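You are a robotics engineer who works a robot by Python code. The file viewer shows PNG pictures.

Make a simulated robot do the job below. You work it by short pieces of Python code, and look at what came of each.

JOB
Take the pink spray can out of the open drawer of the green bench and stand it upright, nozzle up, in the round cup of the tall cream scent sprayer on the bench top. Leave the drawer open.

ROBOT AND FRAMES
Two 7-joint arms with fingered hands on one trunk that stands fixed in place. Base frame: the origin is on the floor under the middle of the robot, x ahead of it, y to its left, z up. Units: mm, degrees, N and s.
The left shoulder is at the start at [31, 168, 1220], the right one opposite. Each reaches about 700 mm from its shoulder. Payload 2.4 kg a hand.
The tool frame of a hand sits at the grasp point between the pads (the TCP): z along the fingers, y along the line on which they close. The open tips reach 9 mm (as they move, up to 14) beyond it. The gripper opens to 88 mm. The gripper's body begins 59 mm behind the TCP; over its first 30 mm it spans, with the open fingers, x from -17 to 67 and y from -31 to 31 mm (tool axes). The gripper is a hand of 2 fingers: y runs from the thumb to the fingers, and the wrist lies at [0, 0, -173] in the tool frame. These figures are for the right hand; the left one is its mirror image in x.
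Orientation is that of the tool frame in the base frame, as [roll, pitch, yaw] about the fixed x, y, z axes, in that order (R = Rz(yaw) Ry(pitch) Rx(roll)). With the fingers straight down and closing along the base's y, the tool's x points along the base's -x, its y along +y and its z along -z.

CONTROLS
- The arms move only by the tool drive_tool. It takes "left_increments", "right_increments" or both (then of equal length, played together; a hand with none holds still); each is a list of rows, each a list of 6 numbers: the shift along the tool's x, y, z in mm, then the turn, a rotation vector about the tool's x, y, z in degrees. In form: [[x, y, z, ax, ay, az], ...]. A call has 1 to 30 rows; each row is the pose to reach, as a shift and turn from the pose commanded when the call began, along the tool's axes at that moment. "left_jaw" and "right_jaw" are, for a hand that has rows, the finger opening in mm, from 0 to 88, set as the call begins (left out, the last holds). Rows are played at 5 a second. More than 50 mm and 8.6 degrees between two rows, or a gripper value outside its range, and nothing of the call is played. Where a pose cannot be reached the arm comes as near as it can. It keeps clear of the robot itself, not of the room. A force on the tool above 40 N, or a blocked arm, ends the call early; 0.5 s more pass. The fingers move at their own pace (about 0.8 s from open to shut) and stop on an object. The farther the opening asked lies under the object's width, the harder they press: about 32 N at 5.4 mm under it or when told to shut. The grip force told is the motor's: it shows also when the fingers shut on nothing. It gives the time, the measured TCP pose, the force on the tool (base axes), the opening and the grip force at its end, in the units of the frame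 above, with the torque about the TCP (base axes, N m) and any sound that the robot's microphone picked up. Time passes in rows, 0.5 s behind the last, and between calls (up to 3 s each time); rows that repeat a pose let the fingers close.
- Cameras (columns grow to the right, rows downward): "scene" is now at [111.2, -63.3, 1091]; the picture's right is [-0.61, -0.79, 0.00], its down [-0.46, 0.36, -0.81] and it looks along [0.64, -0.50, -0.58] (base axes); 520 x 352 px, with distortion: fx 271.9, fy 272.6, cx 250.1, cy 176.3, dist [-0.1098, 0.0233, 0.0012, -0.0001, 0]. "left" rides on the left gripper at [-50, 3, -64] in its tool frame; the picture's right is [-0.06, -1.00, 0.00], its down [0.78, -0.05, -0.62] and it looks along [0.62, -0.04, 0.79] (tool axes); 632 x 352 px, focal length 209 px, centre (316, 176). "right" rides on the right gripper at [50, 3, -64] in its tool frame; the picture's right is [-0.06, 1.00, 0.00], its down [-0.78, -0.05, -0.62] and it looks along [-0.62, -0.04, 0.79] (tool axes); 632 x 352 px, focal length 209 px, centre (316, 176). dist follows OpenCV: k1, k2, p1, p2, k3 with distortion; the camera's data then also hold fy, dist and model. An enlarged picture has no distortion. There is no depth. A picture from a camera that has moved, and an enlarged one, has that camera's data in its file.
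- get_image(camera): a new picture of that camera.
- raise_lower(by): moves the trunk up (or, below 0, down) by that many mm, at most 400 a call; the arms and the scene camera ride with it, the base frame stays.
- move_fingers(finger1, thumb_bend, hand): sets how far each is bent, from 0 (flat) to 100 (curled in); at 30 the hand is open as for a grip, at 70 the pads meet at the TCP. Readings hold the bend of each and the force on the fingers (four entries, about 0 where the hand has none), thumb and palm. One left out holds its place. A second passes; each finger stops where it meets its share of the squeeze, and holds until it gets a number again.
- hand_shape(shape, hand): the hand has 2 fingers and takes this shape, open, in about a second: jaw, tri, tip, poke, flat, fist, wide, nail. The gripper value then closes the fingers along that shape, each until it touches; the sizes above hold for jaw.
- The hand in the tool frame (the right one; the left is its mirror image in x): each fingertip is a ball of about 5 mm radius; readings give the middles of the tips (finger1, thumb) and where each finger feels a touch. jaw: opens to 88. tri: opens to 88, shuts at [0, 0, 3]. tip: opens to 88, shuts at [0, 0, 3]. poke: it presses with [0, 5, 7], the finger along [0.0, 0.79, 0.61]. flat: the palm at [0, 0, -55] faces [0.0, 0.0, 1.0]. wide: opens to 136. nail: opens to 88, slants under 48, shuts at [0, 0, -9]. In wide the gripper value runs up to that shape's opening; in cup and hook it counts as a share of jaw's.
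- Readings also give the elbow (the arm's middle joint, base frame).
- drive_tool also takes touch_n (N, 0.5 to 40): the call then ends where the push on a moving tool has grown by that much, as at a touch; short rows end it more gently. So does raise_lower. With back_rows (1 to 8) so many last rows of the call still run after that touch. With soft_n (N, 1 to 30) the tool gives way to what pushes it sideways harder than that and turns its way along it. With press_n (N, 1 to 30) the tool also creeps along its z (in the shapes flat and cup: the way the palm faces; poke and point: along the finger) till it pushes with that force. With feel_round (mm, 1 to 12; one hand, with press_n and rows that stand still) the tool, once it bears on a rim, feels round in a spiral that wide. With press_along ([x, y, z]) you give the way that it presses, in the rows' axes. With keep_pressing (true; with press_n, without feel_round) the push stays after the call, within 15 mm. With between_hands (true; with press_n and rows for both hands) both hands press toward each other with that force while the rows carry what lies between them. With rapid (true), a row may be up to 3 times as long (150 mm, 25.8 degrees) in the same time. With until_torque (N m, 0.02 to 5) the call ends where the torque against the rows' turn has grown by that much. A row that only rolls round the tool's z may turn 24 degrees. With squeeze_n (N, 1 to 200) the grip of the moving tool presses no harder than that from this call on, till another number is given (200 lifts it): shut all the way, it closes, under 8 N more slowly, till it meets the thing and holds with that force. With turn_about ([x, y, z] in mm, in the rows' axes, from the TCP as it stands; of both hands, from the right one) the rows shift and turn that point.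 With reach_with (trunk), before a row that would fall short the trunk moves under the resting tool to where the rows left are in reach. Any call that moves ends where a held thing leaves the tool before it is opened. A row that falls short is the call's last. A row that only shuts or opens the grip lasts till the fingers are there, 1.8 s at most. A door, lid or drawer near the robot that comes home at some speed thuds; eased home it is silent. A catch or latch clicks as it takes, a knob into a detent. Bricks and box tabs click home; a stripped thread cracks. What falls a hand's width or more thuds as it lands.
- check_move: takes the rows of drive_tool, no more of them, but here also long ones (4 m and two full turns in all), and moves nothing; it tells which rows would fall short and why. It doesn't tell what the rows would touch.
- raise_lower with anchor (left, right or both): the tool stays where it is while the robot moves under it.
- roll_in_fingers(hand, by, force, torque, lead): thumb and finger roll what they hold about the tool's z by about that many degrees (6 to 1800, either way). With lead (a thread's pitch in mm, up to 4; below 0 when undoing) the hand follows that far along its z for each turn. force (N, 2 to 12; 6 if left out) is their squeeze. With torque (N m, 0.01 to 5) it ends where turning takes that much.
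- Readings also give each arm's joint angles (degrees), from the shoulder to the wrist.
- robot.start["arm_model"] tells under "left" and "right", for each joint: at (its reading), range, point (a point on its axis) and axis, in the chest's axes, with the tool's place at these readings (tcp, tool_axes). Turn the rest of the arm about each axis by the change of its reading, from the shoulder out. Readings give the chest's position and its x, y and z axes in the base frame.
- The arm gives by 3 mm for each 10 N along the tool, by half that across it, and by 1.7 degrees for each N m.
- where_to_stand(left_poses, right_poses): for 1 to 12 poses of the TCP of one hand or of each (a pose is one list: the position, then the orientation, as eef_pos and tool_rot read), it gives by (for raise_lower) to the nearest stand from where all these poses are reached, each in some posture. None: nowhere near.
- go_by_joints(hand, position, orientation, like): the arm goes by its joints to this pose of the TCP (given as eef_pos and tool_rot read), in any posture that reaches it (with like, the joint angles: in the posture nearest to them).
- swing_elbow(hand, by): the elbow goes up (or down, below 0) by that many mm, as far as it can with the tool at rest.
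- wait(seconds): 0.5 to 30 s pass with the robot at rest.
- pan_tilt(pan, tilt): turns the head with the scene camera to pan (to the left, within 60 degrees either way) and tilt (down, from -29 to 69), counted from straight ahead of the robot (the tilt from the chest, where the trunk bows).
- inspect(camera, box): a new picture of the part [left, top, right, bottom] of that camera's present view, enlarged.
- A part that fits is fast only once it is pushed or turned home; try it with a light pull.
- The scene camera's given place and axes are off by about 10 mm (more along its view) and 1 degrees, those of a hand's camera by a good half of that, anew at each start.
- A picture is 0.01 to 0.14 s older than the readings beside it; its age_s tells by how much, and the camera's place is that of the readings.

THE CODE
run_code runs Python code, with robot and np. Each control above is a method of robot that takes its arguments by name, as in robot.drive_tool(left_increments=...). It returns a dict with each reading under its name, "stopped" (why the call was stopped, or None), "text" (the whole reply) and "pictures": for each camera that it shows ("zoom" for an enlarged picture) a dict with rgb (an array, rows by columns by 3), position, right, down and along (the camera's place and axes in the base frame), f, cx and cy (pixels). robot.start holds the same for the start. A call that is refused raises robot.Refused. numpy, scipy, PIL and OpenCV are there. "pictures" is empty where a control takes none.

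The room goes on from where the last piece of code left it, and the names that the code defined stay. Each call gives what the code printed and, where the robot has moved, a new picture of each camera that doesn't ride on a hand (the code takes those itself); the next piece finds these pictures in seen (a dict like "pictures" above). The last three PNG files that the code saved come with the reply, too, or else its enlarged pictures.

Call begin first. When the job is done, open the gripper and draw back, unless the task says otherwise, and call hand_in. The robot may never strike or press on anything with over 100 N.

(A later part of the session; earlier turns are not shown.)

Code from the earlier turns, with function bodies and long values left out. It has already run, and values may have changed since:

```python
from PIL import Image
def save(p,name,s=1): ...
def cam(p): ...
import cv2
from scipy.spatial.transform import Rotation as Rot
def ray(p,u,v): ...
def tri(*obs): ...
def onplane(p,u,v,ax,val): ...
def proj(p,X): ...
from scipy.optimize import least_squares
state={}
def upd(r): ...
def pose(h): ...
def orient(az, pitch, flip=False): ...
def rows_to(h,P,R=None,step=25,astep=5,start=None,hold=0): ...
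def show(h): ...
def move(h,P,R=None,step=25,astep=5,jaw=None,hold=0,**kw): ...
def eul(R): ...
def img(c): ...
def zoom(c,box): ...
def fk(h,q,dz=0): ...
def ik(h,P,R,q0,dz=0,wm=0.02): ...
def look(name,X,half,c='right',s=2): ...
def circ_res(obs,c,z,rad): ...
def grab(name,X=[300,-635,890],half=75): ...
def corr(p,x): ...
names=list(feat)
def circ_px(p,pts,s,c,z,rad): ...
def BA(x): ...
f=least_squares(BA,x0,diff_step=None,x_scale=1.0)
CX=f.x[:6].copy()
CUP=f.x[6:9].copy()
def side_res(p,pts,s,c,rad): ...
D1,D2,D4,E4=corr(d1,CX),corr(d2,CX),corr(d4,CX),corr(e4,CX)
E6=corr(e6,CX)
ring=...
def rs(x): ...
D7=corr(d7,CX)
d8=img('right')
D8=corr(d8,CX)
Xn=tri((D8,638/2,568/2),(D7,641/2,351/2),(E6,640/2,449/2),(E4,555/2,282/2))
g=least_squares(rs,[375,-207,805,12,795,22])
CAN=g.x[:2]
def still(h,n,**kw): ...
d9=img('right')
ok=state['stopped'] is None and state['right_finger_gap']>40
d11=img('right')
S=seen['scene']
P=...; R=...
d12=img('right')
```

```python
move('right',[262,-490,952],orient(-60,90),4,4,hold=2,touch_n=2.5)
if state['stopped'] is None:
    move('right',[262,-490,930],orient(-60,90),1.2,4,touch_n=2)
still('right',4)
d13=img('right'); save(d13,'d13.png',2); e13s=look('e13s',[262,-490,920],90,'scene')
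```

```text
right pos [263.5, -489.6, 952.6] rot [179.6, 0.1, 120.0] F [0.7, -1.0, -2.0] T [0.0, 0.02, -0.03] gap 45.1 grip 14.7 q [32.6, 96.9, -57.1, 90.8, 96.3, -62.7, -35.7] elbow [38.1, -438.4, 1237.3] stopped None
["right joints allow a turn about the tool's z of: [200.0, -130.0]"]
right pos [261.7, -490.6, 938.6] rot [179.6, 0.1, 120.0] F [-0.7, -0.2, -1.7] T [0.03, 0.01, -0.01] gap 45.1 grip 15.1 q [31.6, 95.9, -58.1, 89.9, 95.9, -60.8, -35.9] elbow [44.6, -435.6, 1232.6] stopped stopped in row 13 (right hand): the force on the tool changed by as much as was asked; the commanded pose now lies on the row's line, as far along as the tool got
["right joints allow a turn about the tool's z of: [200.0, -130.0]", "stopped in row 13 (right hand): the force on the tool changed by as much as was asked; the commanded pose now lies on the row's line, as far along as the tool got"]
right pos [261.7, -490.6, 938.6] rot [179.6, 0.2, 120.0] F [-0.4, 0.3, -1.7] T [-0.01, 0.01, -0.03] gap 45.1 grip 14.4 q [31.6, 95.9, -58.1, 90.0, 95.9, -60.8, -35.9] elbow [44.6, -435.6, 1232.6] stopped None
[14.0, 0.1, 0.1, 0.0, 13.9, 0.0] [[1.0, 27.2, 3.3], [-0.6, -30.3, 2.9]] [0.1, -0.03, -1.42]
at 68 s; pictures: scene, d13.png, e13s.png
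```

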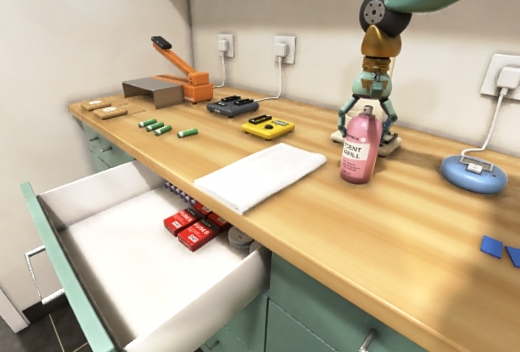

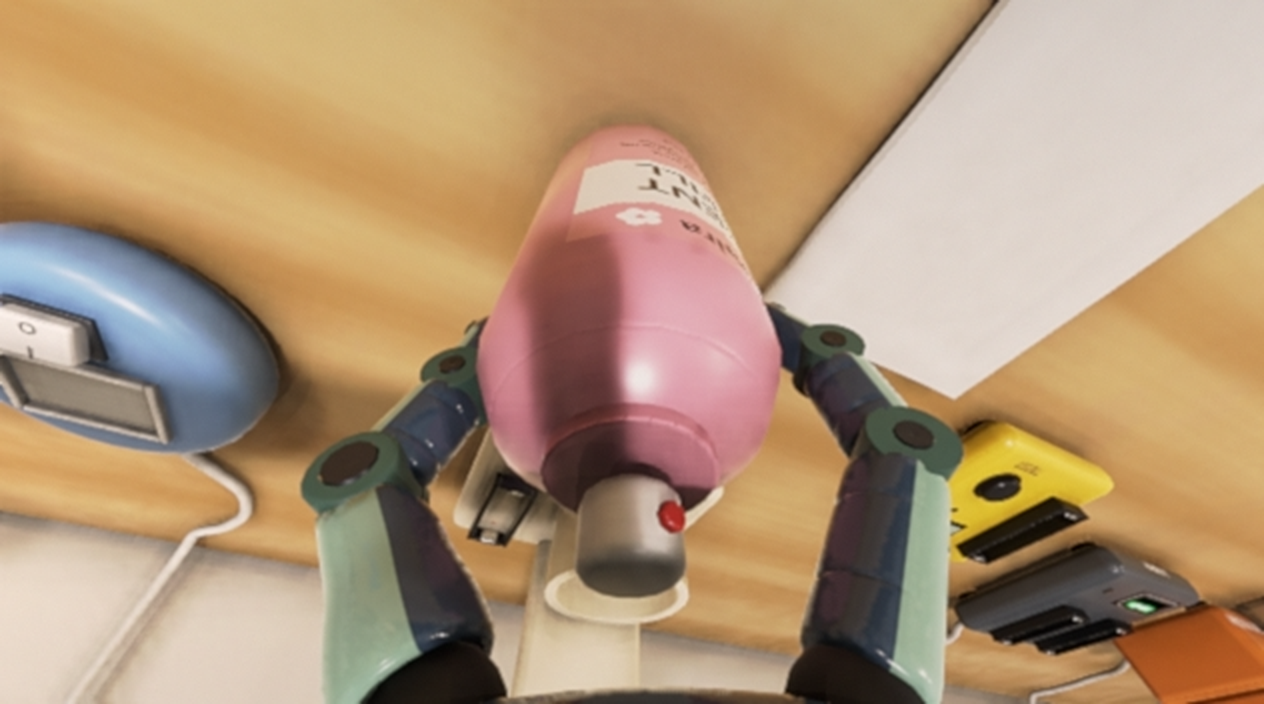

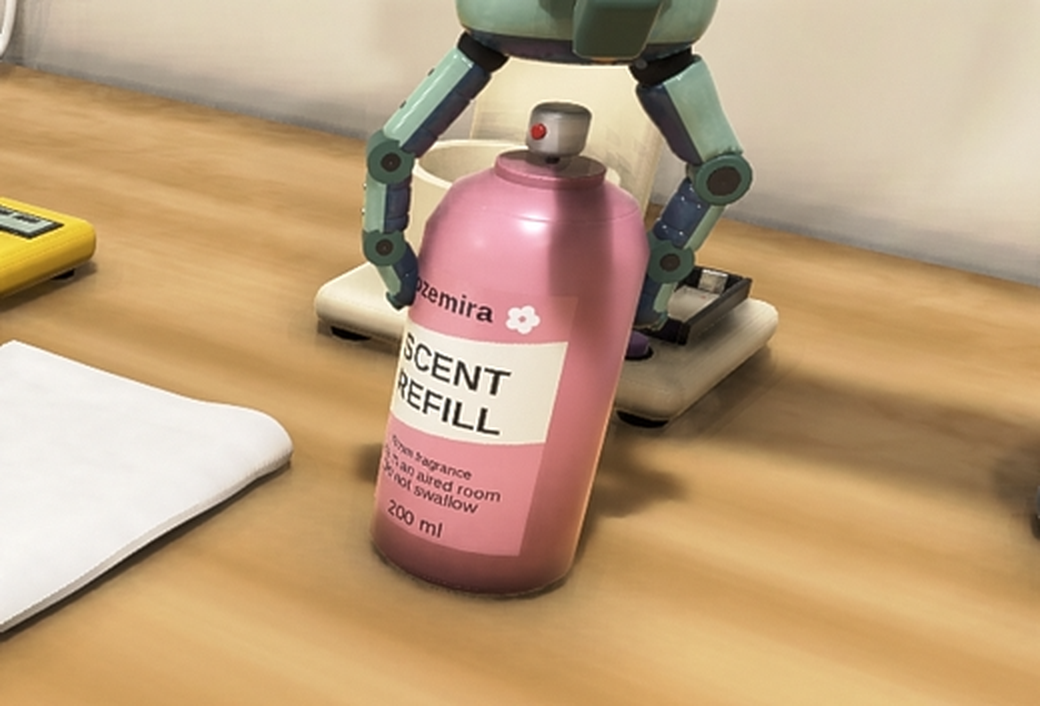

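```python
for i in range(3):
    upd(robot.drive_tool(right_increments=[[0,0,0.6,0,0,0]]*5));show('right');print(state['right_mean force'])
    if state['right_mean force'][2]>-0.3:break
ZT=state['right_eef_pos'][2]
if state['right_mean force'][2]>-0.8:
    still('right',3,right_jaw=60)
    still('right',3,right_jaw=86)
d14=img('right'); save(d14,'d14.png',2)
```

```text
right pos [261.3, -490.2, 938.3] rot [179.6, 0.2, 120.0] F [0.3, 0.1, -0.5] T [0.03, -0.02, 0.03] gap 45.1 grip 14.9 q [31.6, 95.9, -58.2, 90.1, 95.9, -60.6, -35.8] elbow [44.6, -435.6, 1232.6] stopped None
[-0.01, 0.19, -0.96]
right pos [261.3, -490.2, 938.3] rot [179.6, 0.2, 120.0] F [-0.6, -0.9, -1.1] T [-0.01, -0.03, 0.01] gap 45.1 grip 14.8 q [31.6, 95.9, -58.2, 90.1, 95.9, -60.6, -35.8] elbow [44.6, -435.6, 1232.6] stopped None
[-0.04, -0.3, -0.6]
right pos [261.8, -490.1, 938.2] rot [179.6, 0.2, 120.0] F [-0.5, 0.5, 2.1] T [0.01, 0.0, 0.02] gap 45.1 grip 15.2 q [31.5, 95.8, -58.2, 89.8, 96.0, -60.5, -36.1] elbow [44.6, -435.6, 1232.6] stopped None
[0.2, 0.08, 1.31]
right pos [261.1, -489.6, 938.4] rot [179.6, 0.2, 120.0] F [0.2, -0.3, 0.4] T [-0.03, 0.0, 0.04] gap 60.7 grip 0.1 q [31.4, 95.8, -58.3, 90.0, 95.9, -60.3, -35.8] elbow [44.6, -435.6, 1232.6] stopped None
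[0.1, 0.0, 0.0, 0.0, 0.0, 0.1] [[0.0, 34.4, 3.7], [0.0, -35.8, 2.7]] [0.18, 0.06, 0.71]
right pos [261.1, -489.7, 938.4] rot [179.6, 0.2, 120.0] F [-0.5, -0.9, -0.3] T [0.0, -0.02, -0.02] gap 85.1 grip 0.0 q [31.4, 95.8, -58.3, 90.0, 95.9, -60.3, -35.8] elbow [44.6, -435.6, 1232.6] stopped None
[0.0, 0.0, 0.1, 0.0, 0.0, 0.0] [[0.5, 47.6, 3.5], [0.1, -49.0, 3.3]] [-0.18, -0.04, -0.08]
at 74 s; pictures: scene, d14.png
```

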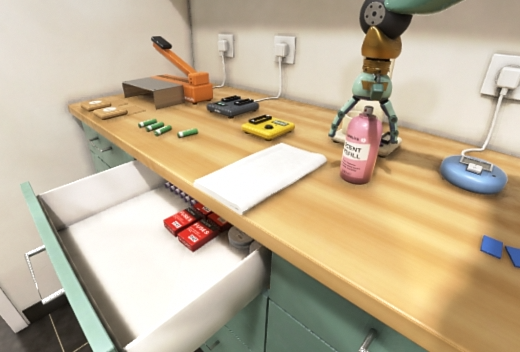

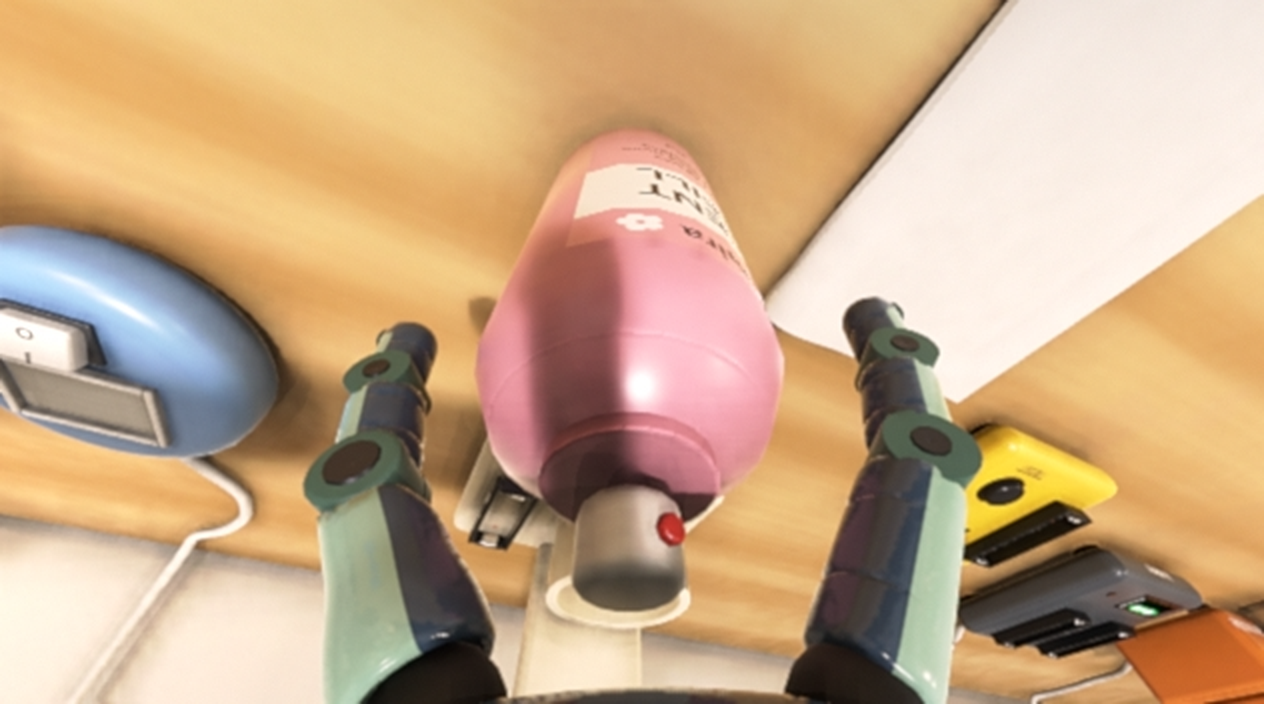

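```python
C0=np.array([261.,-490.])
def dirv(az):return np.array([np.cos(np.radians(az)),np.sin(np.radians(az))])
move('right',[*C0,960],orient(-60,90),8,4,jaw=88)
P=[*(C0-45*dirv(-60)),935];R=orient(-60,38)
t=robot.check_move(right_increments=rows_to('right',P,R,15,4))['text']; print(t)
if 'every row' in t:
    move('right',[*(C0-25*dirv(-60)),955],orient(-60,62),8,4)
    move('right',P,R,8,4,hold=2)
d15=img('right'); save(d15,'d15.png',2); e15=look('e15',[*C0,922],72)
```

```text
right pos [262.8, -490.6, 960.2] rot [-179.6, -0.3, 120.1] F [-0.4, 0.4, -0.8] T [-0.02, -0.03, 0.0] gap 87.6 grip 0.1 q [32.7, 97.3, -56.2, 90.8, 96.6, -64.6, -36.0] elbow [38.3, -441.6, 1240.5] stopped None
["right joints allow a turn about the tool's z of: [200.0, -130.0]"]
every row is in reach
right fingertips at the last pose, as now bent (base frame): [[282.0, -429.0, 932.0], [196.0, -477.0, 932.0]]
right pos [247.4, -467.4, 953.7] rot [-179.9, 28.1, 119.8] F [-1.0, 1.0, 1.1] T [-0.04, -0.01, -0.01] gap 87.6 grip 0.1 q [28.9, 106.2, -65.7, 119.9, 46.8, -50.7, 14.1] elbow [19.1, -435.0, 1274.5] stopped None
["right joints allow a turn about the tool's z of: [160.0, -280.0]"]
right pos [239.0, -449.4, 935.1] rot [179.8, 51.7, 119.7] F [-0.8, 0.1, -0.3] T [-0.01, -0.02, 0.01] gap 87.6 grip 0.1 q [25.4, 96.6, -76.2, 128.0, 4.2, -74.6, 44.4] elbow [38.4, -438.5, 1228.6] stopped None
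["right joints allow a turn about the tool's z of: [130.0, -220.0]"]
at 79 s; pictures: scene, d15.png, e15.png
```

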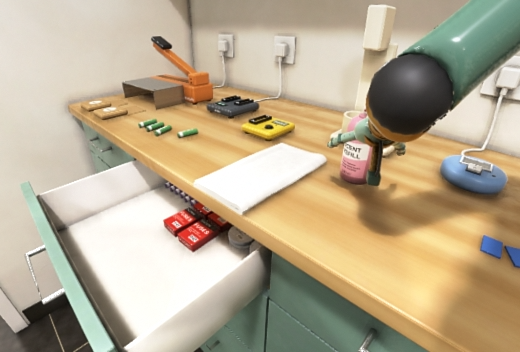

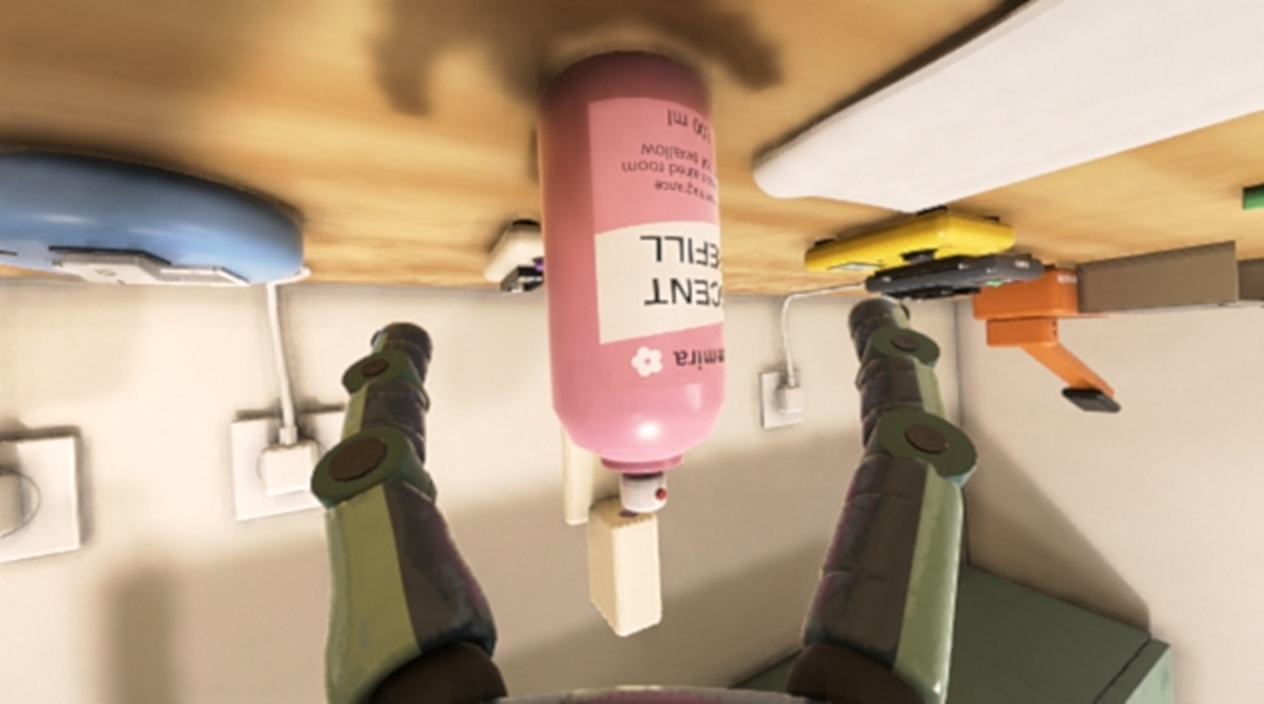

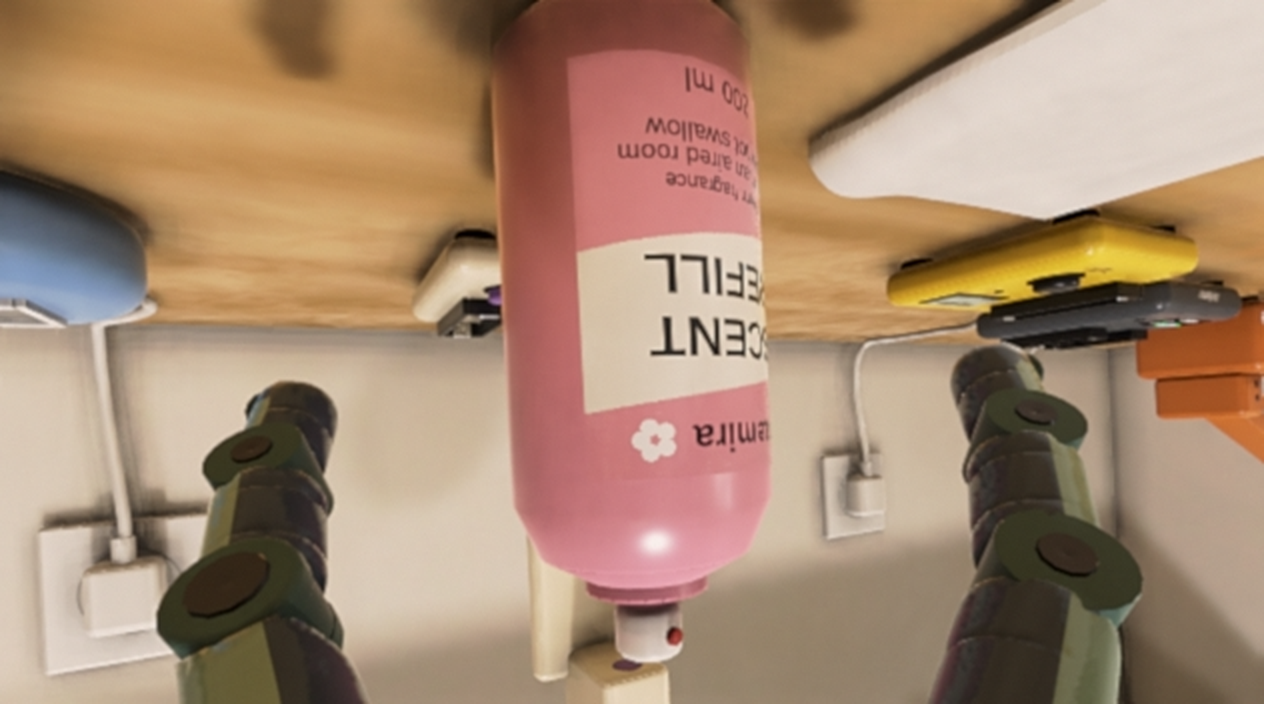

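```python
D14,D15,E15=corr(d14,CX),corr(d15,CX),corr(e15,CX)
print('red',tri((D14,671/2,529/2),(E15,675/2,635/2)))
sides=[(E15,[(493,100),(503,300),(513,480),(756,100),(766,300),(771,480)],2),(D14,[(527,230),(490,305),(725,222),(762,298)],2)]
def rs2(x):
    o=[]
    for p,pts,s in sides:o+=side_res(p,pts,s,x[:2],x[2])
    return o
g=least_squares(rs2,[261,-490,26]);print(g.x,g.fun)
def can_z(p,u,v,c,rad):
    o,d=ray(p,u,v);dd=np.linalg.norm(np.array(c)-o[:2])-rad;return o[2]+d[2]*dd/np.linalg.norm(d[:2])
for c,rad in((g.x[:2],g.x[2]),(C0,26)):
    print('bottom',can_z(D15,622/2,51/2,c,rad),'top',can_z(E15,648/2,662/2,c,6))
move('right',[*(C0-3*dirv(-60)),938],orient(-60,38),6,4,hold=2,touch_n=3)
d16=img('right'); save(d16,'d16.png',2)
```

```text
red (array([ 261.96, -481.47,  981.43]), array([0.23, 0.23]))
[ 259.88 -488.05   26.55] [-0.31 -0.2  -0.3   0.62  0.61 -0.16  0.44  0.5  -0.74 -0.46]
bottom 865.4782337429589 top 986.173919483615
bottom 863.4916234773802 top 987.0495566494371
right pos [260.5, -490.0, 937.3] rot [179.7, 52.0, 120.0] F [0.6, 0.6, -1.0] T [0.0, 0.0, 0.0] gap 87.6 grip 0.1 q [26.6, 97.3, -73.7, 119.2, 7.4, -65.4, 40.2] elbow [36.9, -440.6, 1230.7] stopped None
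["right joints allow a turn about the tool's z of: [130.0, -280.0]"]
at 81 s; pictures: scene, d16.png
```

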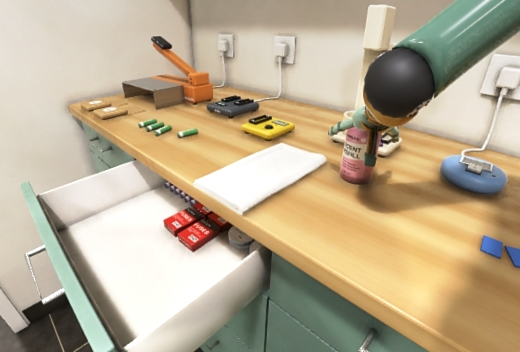

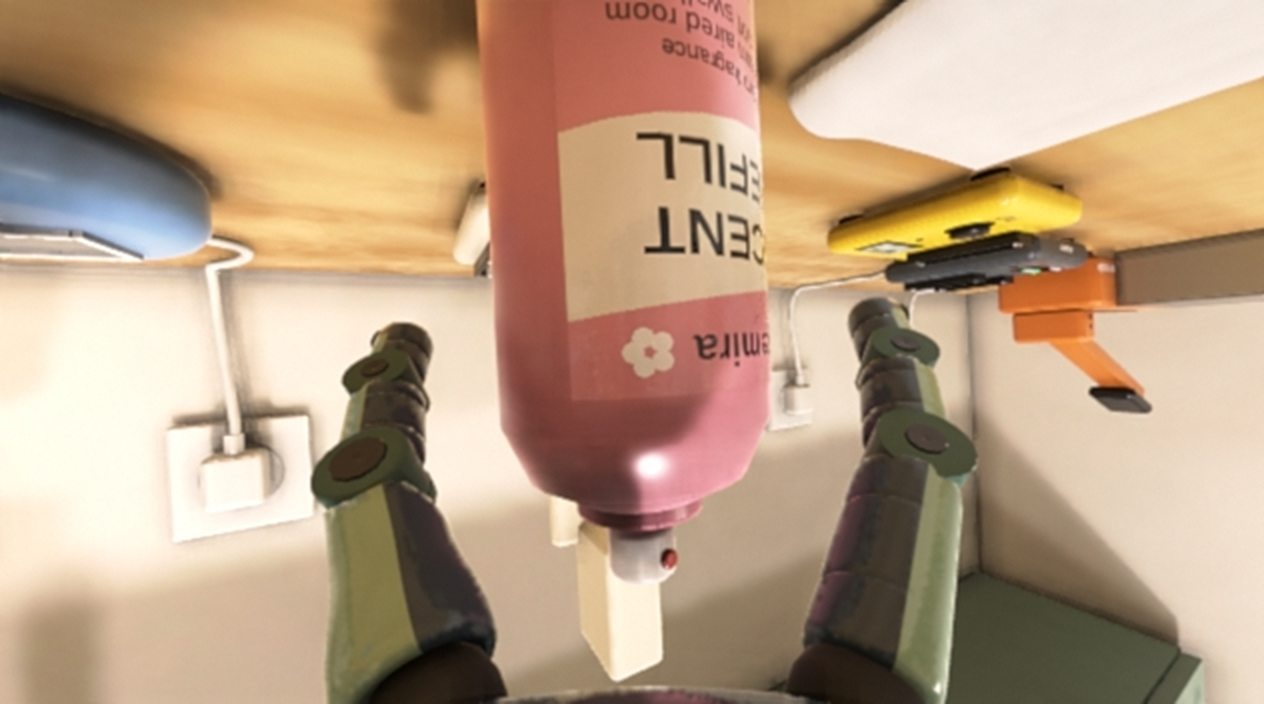

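```python
D16=corr(d16,CX)
print('red',tri((D14,671/2,529/2),(E15,675/2,635/2),(D16,669/2,559/2)))
sides.append((D16,[(478,10),(490,200),(500,400),(755,10),(763,200),(769,400)],2))
g=least_squares(rs2,[261,-490,26]);print(g.x,g.fun)
sv=sides;sides=sv[::2];g2=least_squares(rs2,[261,-490,26]);print(g2.x,g2.fun)
sides=sv[2:]
for rad in (26,26.5,27):
    g3=least_squares(lambda x:rs2(np.r_[x,rad]),[261,-490]);print(rad,g3.x)
P,R=pose('right');print('tip mid',P+R.apply([0,-0.7,3.3]))
print('top',can_z(D16,643/2,583/2,g.x[:2],6))
```

```text
red (array([ 261.67, -481.91,  981.35]), array([0.25, 0.72, 0.95]))
[ 259.48 -488.28   26.42] [-0.63 -0.51 -0.61  1.2   1.19  0.41  0.2   0.25 -0.21  0.07  0.56  0.32
  0.52 -0.51 -0.78 -1.48]
[ 261.07 -491.17   27.24] [-0.73 -0.62 -0.72  1.02  1.02  0.22  0.8   0.55  0.77 -0.34 -0.62 -1.35]
26 [ 258.54 -488.07]
26.5 [ 259.3  -489.49]
27 [ 260.06 -490.92]
tip mid [ 261.21 -492.6   935.27]
top 984.7620442742166
at 81 s; pictures: none, as the robot has not moved
```

```python
move('right',[259,-487,938],orient(-60,38),2,4,hold=3)
P,R=pose('right');print('tip mid',P+R.apply([0,-0.7,3.3]))
still('right',3,right_jaw=64)
d17=img('right')
still('right',8,right_jaw=0,squeeze_n=18)
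PG,RG=pose('right')
d18=img('right'); save(d18,'d18.png',2); e18s=look('e18s',[260,-490,920],90,'scene')
```

```text
right pos [259.1, -485.2, 937.9] rot [-179.7, 52.5, 120.5] F [1.0, 0.0, -0.4] T [0.05, 0.0, -0.03] gap 87.6 grip 0.1 q [26.4, 97.1, -73.8, 120.1, 6.7, -66.8, 40.4] elbow [36.9, -440.6, 1230.7] stopped None
["right joints allow a turn about the tool's z of: [130.0, -280.0]"]
tip mid [ 259.81 -487.82  935.89]
right pos [259.2, -485.2, 937.9] rot [-179.7, 52.5, 120.5] F [-0.1, 0.3, 0.0] T [-0.03, -0.02, 0.0] gap 65.5 grip 0.0 q [26.4, 97.1, -73.8, 120.1, 6.7, -66.8, 40.4] elbow [36.9, -440.6, 1230.7] stopped None
[0.0, 0.1, 0.1, 0.1, 0.1, 0.0] [[-0.5, 38.0, 4.6], [0.4, -38.3, 2.3]] [-0.12, -0.09, 0.05]
right pos [259.1, -485.3, 937.8] rot [-179.7, 52.5, 120.5] F [-0.6, -0.5, -0.2] T [0.05, -0.02, 0.01] gap 44.9 grip 17.6 q [26.4, 97.1, -73.8, 120.1, 6.7, -66.8, 40.4] elbow [36.9, -440.6, 1230.7] stopped None
[17.3, 0.0, 0.1, 0.0, 17.7, 0.0] [[0.3, 26.8, 2.4], [-0.2, -30.0, 3.1]] [0.01, -0.18, -0.01]
at 87 s; pictures: scene, d18.png, e18s.png
```

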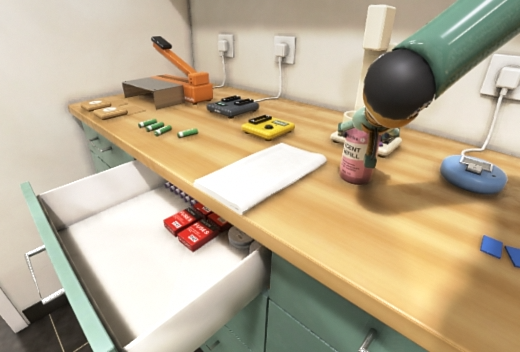

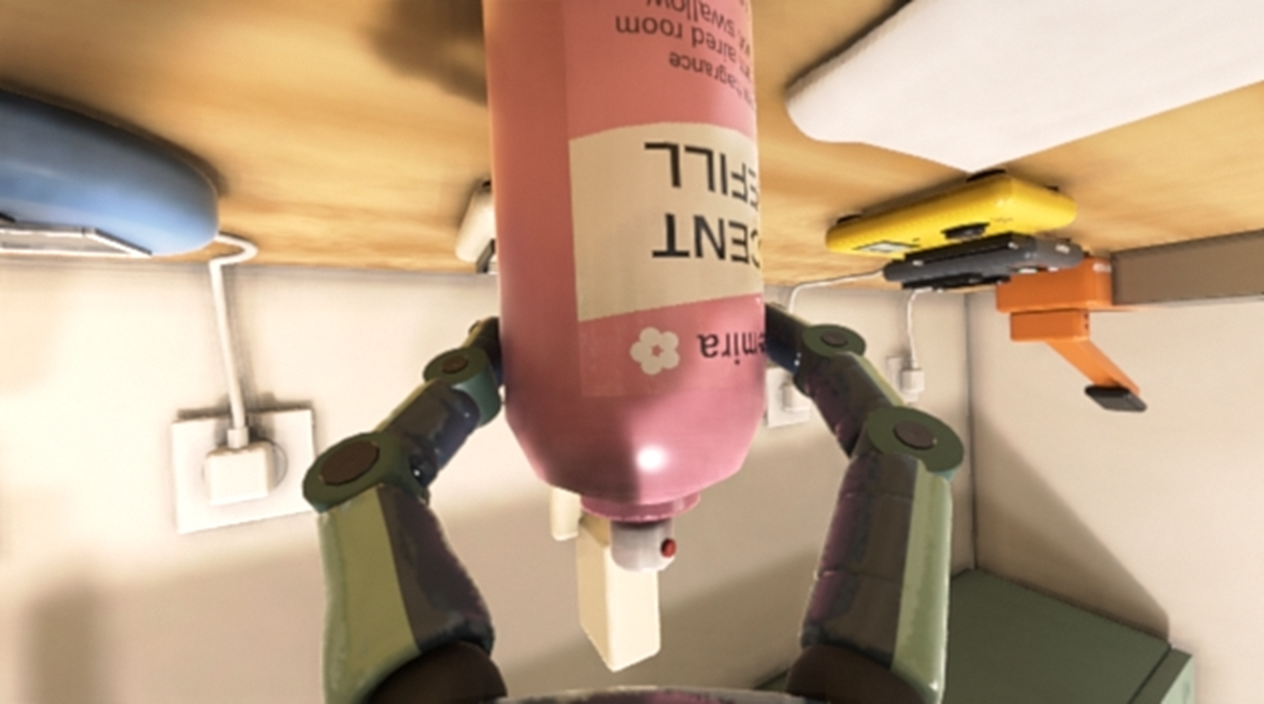

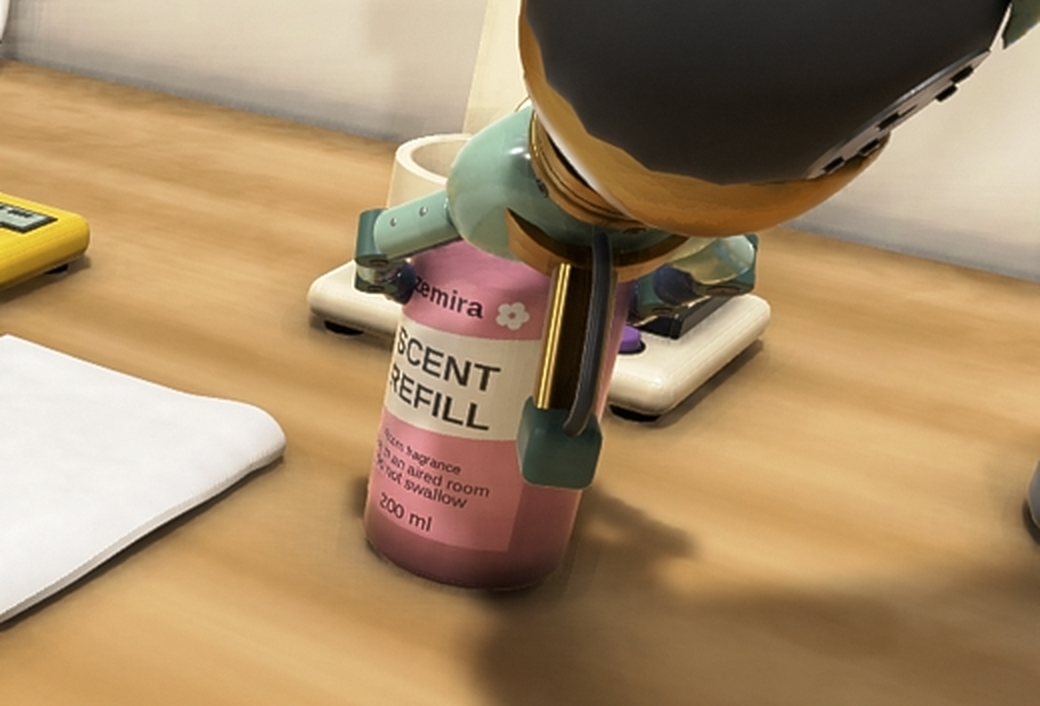

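```python
def Rz(a):return Rot.from_euler('z',a,degrees=True)
move('right',PG+[0,0,20],RG,5,4,hold=4);print(state['right_mean force'])
d19=img('right')
move('right',PG+[0,0,64],RG,8,4)
RI=Rz(-26)*RG
P=[329,-565,1002]
t=robot.check_move(right_increments=rows_to('right',P,RI,10,3))['text']; print(t)
if 'every row' in t: move('right',P,RI,8,3,hold=4)
print(state['right_mean force'],state['right_finger forces'])
d20=img('right'); save(d20,'d20.png',2); e20s=look('e20s',[330,-610,980],130,'scene')
```

```text
right pos [258.6, -486.1, 958.5] rot [-179.7, 52.5, 120.5] F [1.6, 0.2, -1.4] T [0.03, -0.01, 0.05] gap 44.9 grip 17.5 q [27.3, 100.5, -72.4, 123.1, 9.3, -66.8, 38.7] elbow [27.5, -440.1, 1247.5] stopped None
["right joints allow a turn about the tool's z of: [140.0, -280.0]"]
[-0.22, 0.04, -2.05]
right pos [258.2, -485.8, 1004.0] rot [-179.8, 52.5, 120.5] F [-0.2, -0.6, -2.5] T [0.04, -0.01, 0.0] gap 44.9 grip 17.6 q [29.6, 107.9, -68.5, 128.6, 16.3, -66.0, 34.2] elbow [15.6, -433.3, 1276.3] stopped None
["right joints allow a turn about the tool's z of: [150.0, -270.0]"]
every row is in reach
right fingertips at the last pose, as now bent (base frame): [[356.0, -566.0, 998.0], [299.0, -570.0, 998.0]]
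right pos [328.7, -565.5, 1000.7] rot [-179.7, 52.2, 94.2] F [0.5, -0.5, -1.5] T [0.0, -0.01, -0.02] gap 44.9 grip 17.9 q [38.1, 82.9, -53.2, 91.8, 30.6, -82.5, 15.9] elbow [76.9, -434.0, 1186.8] stopped None
["right joints allow a turn about the tool's z of: [160.0, -190.0]"]
[0.03, -0.02, -1.8] [17.4, 0.1, 0.0, 0.0, 17.4, 0.0]
at 94 s; pictures: scene, d20.png, e20s.png
```

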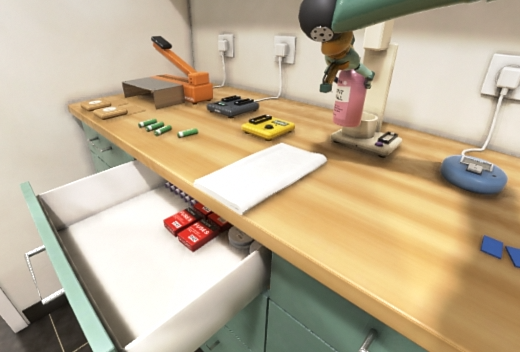

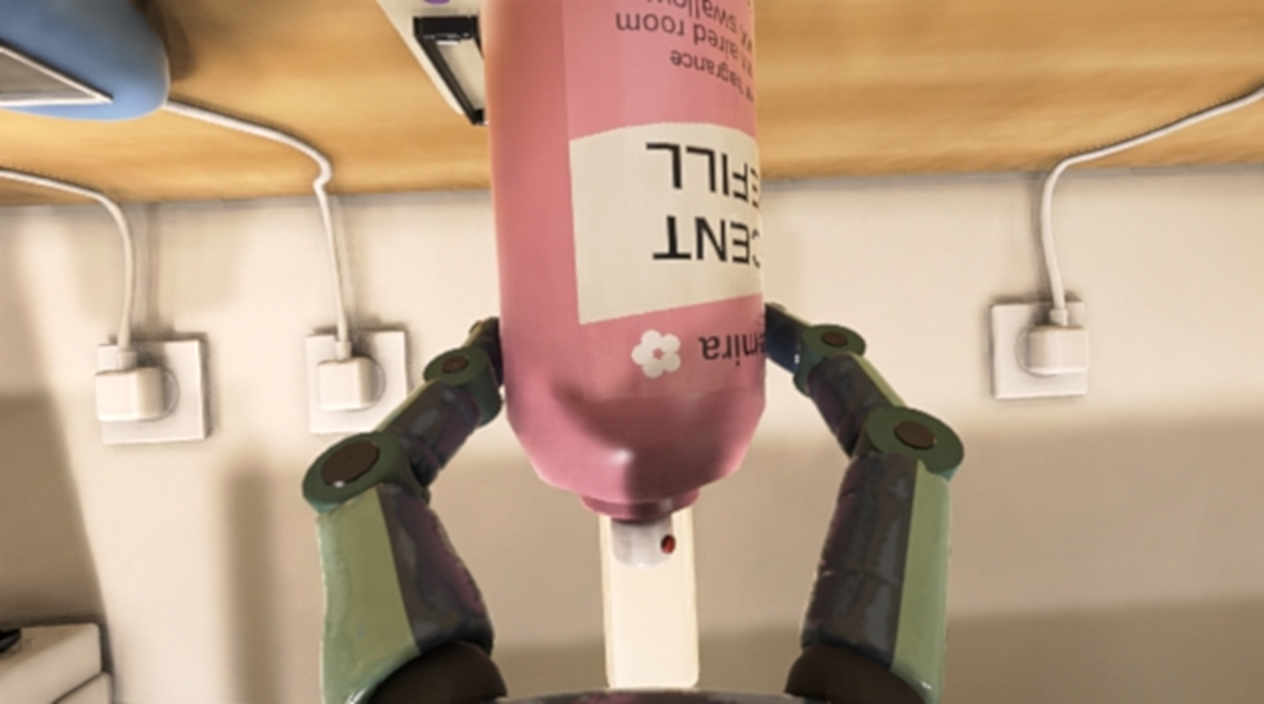

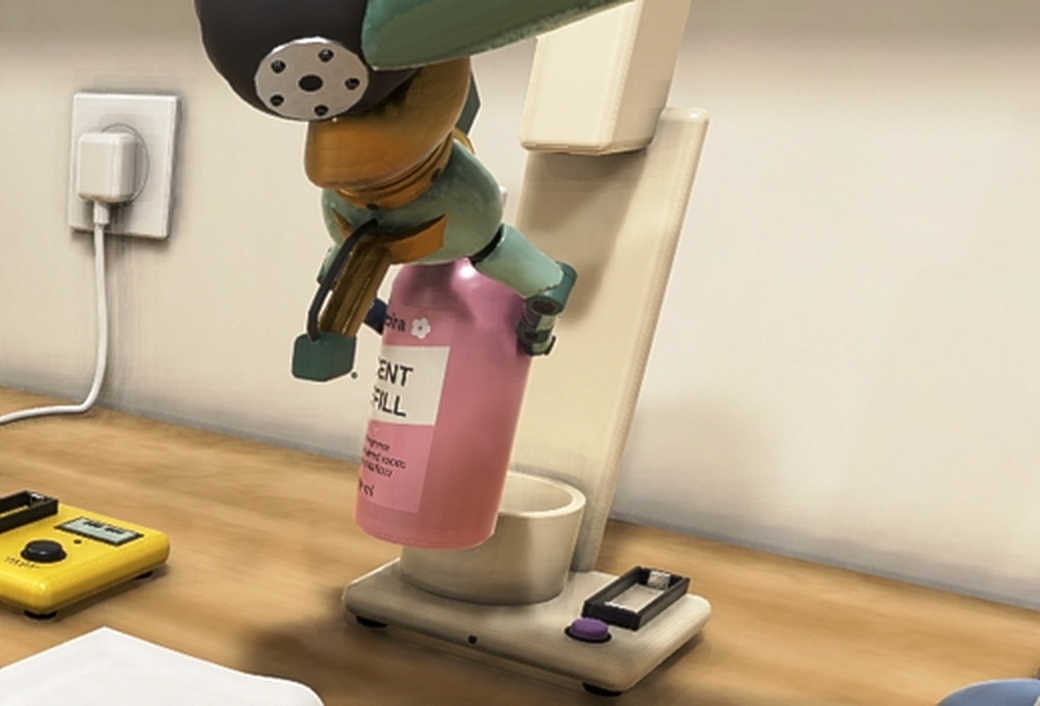

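```python
F=dict(zip(names,f.x[11:].reshape(-1,3)))
def overlay(p,name,circs=(),pts=(),s=2):
    im=cv2.resize(p['rgb'],None,fx=s,fy=s,interpolation=cv2.INTER_CUBIC).copy()
    for c,rad,col in circs:
        for t in np.linspace(0,2*np.pi,48,endpoint=False):
            u,v=proj(p,np.array(c)+[rad*np.cos(t),rad*np.sin(t),0])*s
            if abs(u)<5000 and abs(v)<5000:cv2.circle(im,(int(round(u)),int(round(v))),1,col,-1)
    for X in pts:
        u,v=proj(p,X)*s;cv2.drawMarker(im,(int(round(u)),int(round(v))),(0,200,0),cv2.MARKER_CROSS,10,1)
    Image.fromarray(im).save(name)
def sres(x,p,obs,cobs):
    q=corr(p,x);o=list(x[:3]/8)+list(x[3:]/1)
    for X,u,v in obs:o+=list((proj(q,X)*2-[u,v])/1.5)
    for pts,c,rad in cobs:o+=list(np.array(circ_px(q,pts,2,c[:2],c[2],rad))/0.6)
    return o
h=least_squares(sres,np.zeros(6),args=(e20s,[(F['led'],472,639),(F['button'],589,627),(F['hc1'],611,152),(F['hc2'],522,145)],[([(520,470),(565,482),(586,500),(560,516),(510,517)],CUP,36.3)]))
print(h.x,h.fun);SX=h.x
move('right',[331,-578,1003],RI,4,3,hold=3,touch_n=2.5)
P,R=pose('right')
OFF_BOT=RG.inv().apply(np.array([260.3,-489,862])-PG);OFF_TOP=RG.inv().apply(np.array([260.3,-489,986])-PG)
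print('bottom',P+R.apply(OFF_BOT),'top',P+R.apply(OFF_TOP))
e21s=look('e21s',[330,-620,940],70,'scene')
overlay(corr(e21s,SX),'e21s.png',[(CUP,36.3,(0,0,255)),(P+R.apply(OFF_BOT),26.5,(0,160,0))],[F['led'],F['button']])
d21=img('right');overlay(corr(d21,CX),'d21.png',[],[F['minus'],F['hc1'],F['hc2'],F['plunger']])
```

```text
[-6.63 -2.84 -4.46 -0.43  0.66  0.36] [-0.83 -0.35 -0.56 -0.43  0.66  0.36  0.5  -0.88 -0.62  1.64 -1.77 -0.58
  1.4   0.03 -0.43 -0.32  0.77 -0.5  -0.32]
right pos [331.0, -578.3, 1001.7] rot [-179.7, 52.2, 94.2] F [0.4, 0.6, -2.1] T [-0.01, 0.05, -0.02] gap 44.6 grip 18.1 q [38.5, 82.5, -52.8, 88.7, 30.7, -80.5, 13.9] elbow [77.5, -433.6, 1183.8] stopped None
["right joints allow a turn about the tool's z of: [160.0, -180.0]"]
bottom [ 330.41 -581.75  925.88] top [ 330.45 -582.4  1049.88]
at 95 s; pictures: scene, e21s.png, d21.png
```

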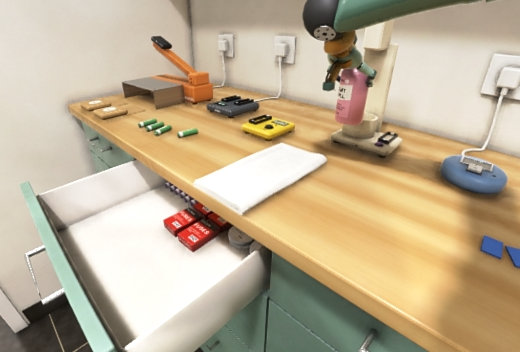

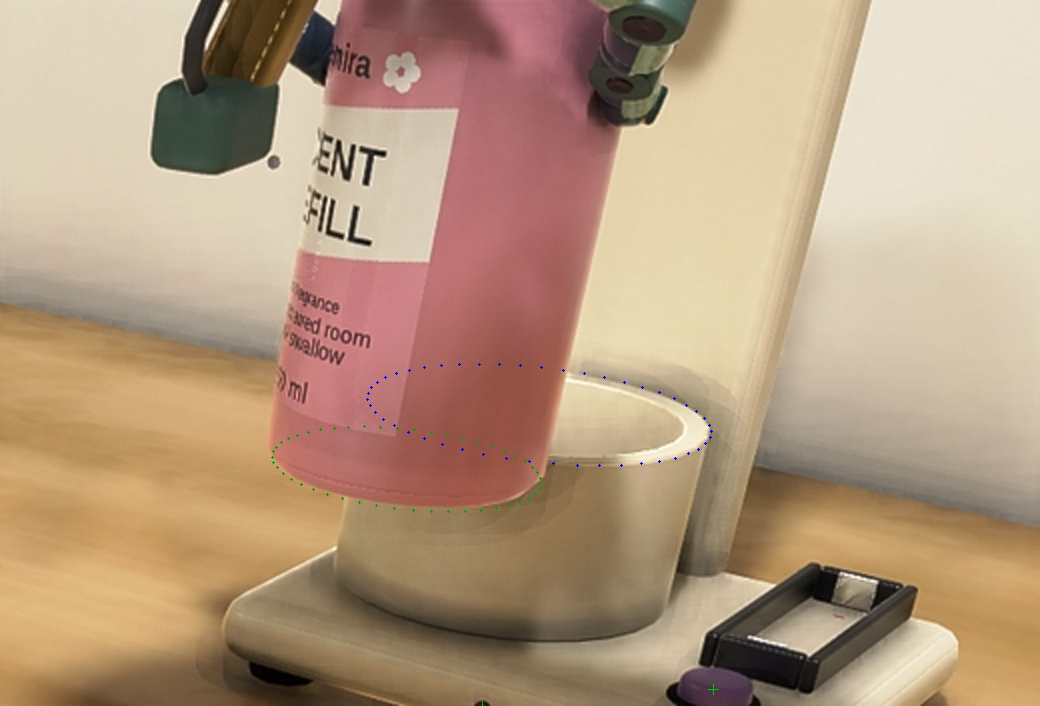

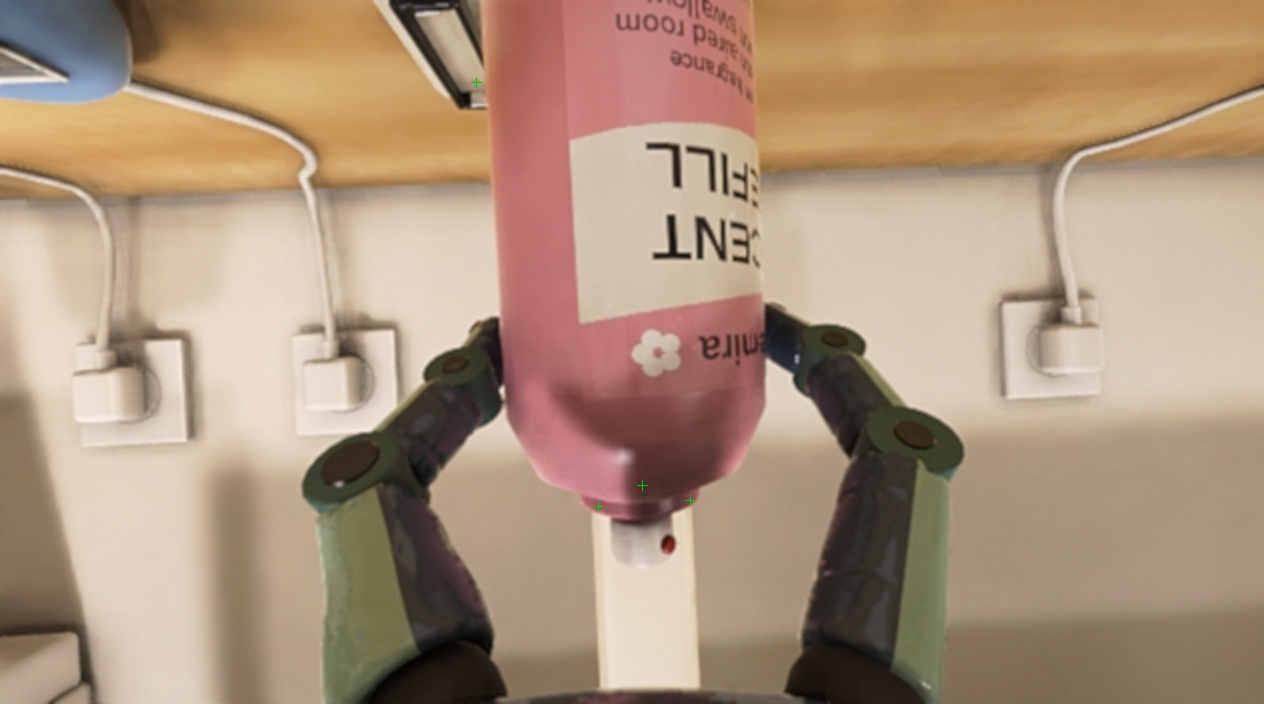

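```python
move('right',[332.5,-622,1002.5],RI,2.5,3,hold=4,touch_n=2.5);print(state['right_mean force'])
def check(n):
    P,R=pose('right')
    print('bottom',P+R.apply(OFF_BOT),'top',P+R.apply(OFF_TOP))
    e=look('e%ds'%n,[330,-640,945],70,'scene')
    overlay(corr(e,SX),'e%ds.png'%n,[(CUP,36.3,(0,0,255)),(P+R.apply(OFF_BOT),26.5,(0,160,0))],[F['led'],F['button']])
    d=zoom('right',[260,220,380,330]);overlay(corr(d,CX),'d%d.png'%n,[(P+R.apply(OFF_TOP),7,(0,0,255))],[F['minus'],F['hc1'],F['hc2'],F['plunger']])
    return e,d
e22s,d22=check(22)
```

```text
right pos [332.0, -621.5, 1004.2] rot [-179.6, 52.5, 94.7] F [-0.8, 0.1, -1.9] T [0.03, -0.02, 0.01] gap 44.4 grip 17.5 q [39.5, 81.0, -51.8, 77.2, 30.9, -72.6, 6.7] elbow [80.3, -432.1, 1178.8] stopped None
["right joints allow a turn about the tool's z of: [170.0, -180.0]"]
[-0.17, 0.04, -1.79]
bottom [ 331.38 -625.36  928.4 ] top [ 331.52 -625.35 1052.4 ]
at 100 s; pictures: scene, e22s.png, d22.png
```

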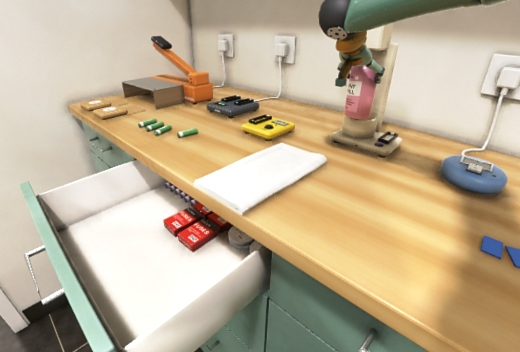

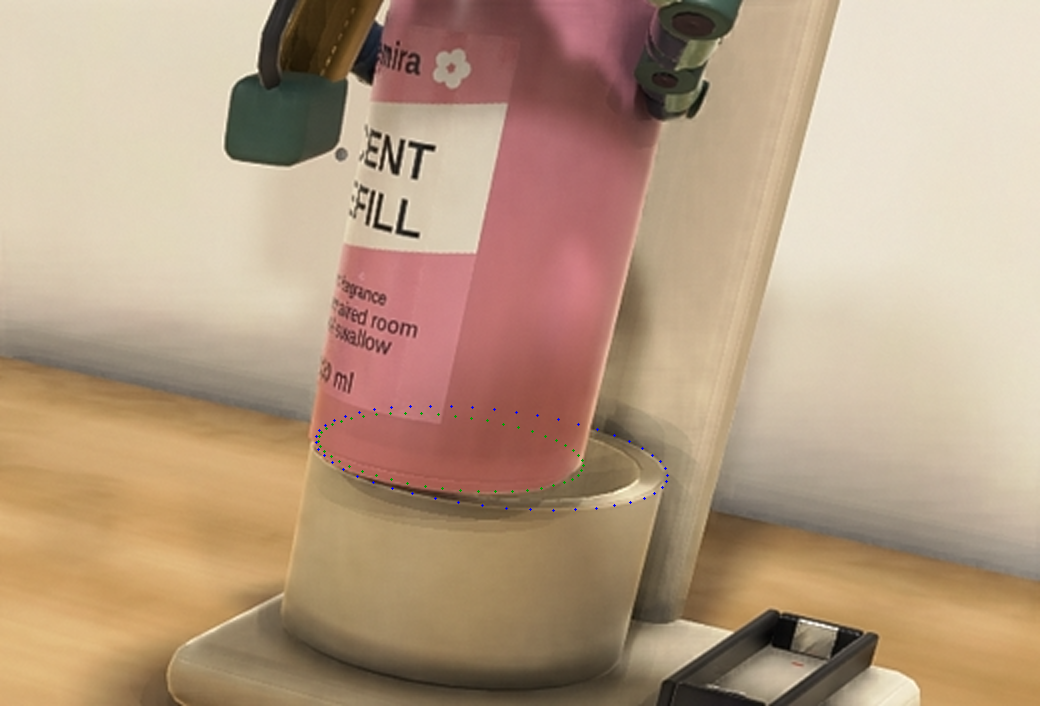

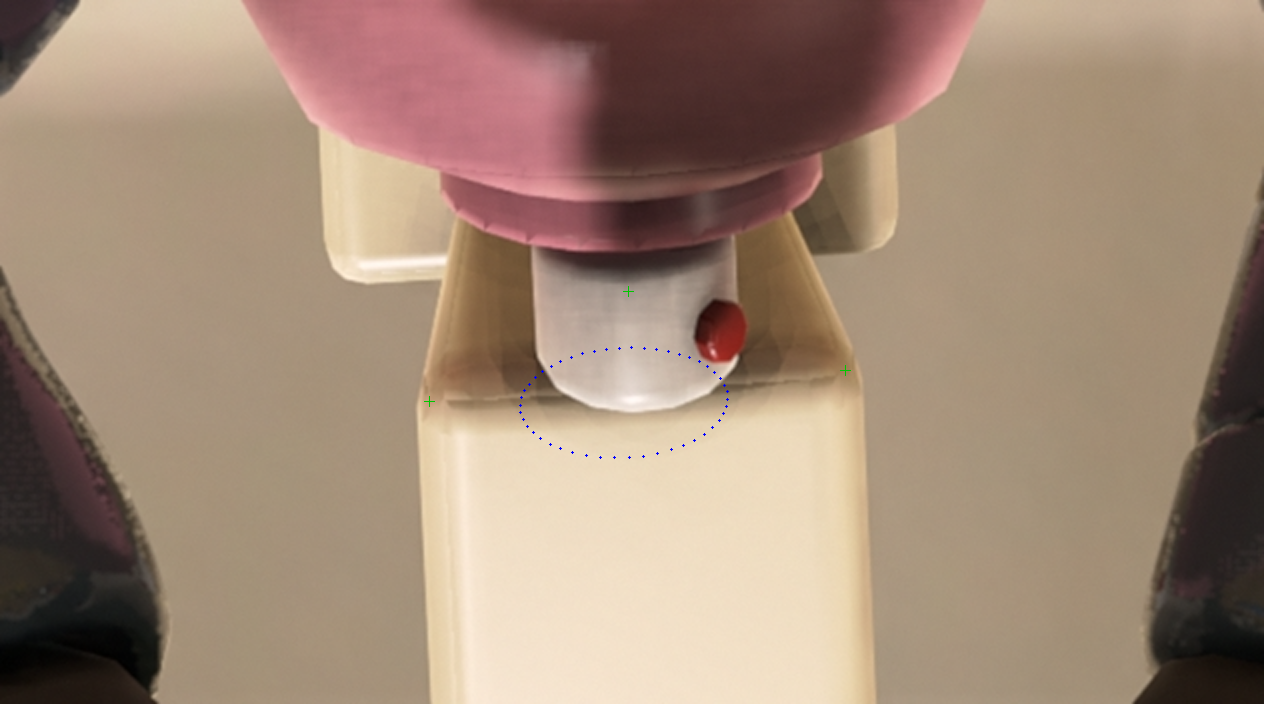

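```python
move('right',[332.6,-647,1002],RI,2,3,hold=4,touch_n=2.5);print(state['right_mean force'])
e23s,d23=check(23)
```

```text
right pos [333.1, -648.0, 1001.5] rot [-179.6, 52.5, 94.7] F [0.0, 0.2, -1.8] T [0.04, 0.01, 0.0] gap 44.4 grip 17.8 q [40.8, 78.5, -51.0, 68.5, 30.7, -67.7, 1.6] elbow [93.0, -428.8, 1171.5] stopped None
["right joints allow a turn about the tool's z of: [260.0, -180.0]"]
[-0.17, -0.03, -1.51]
bottom [ 332.48 -651.86  925.7 ] top [ 332.62 -651.85 1049.7 ]
at 103 s; pictures: scene, e23s.png, d23.png
```

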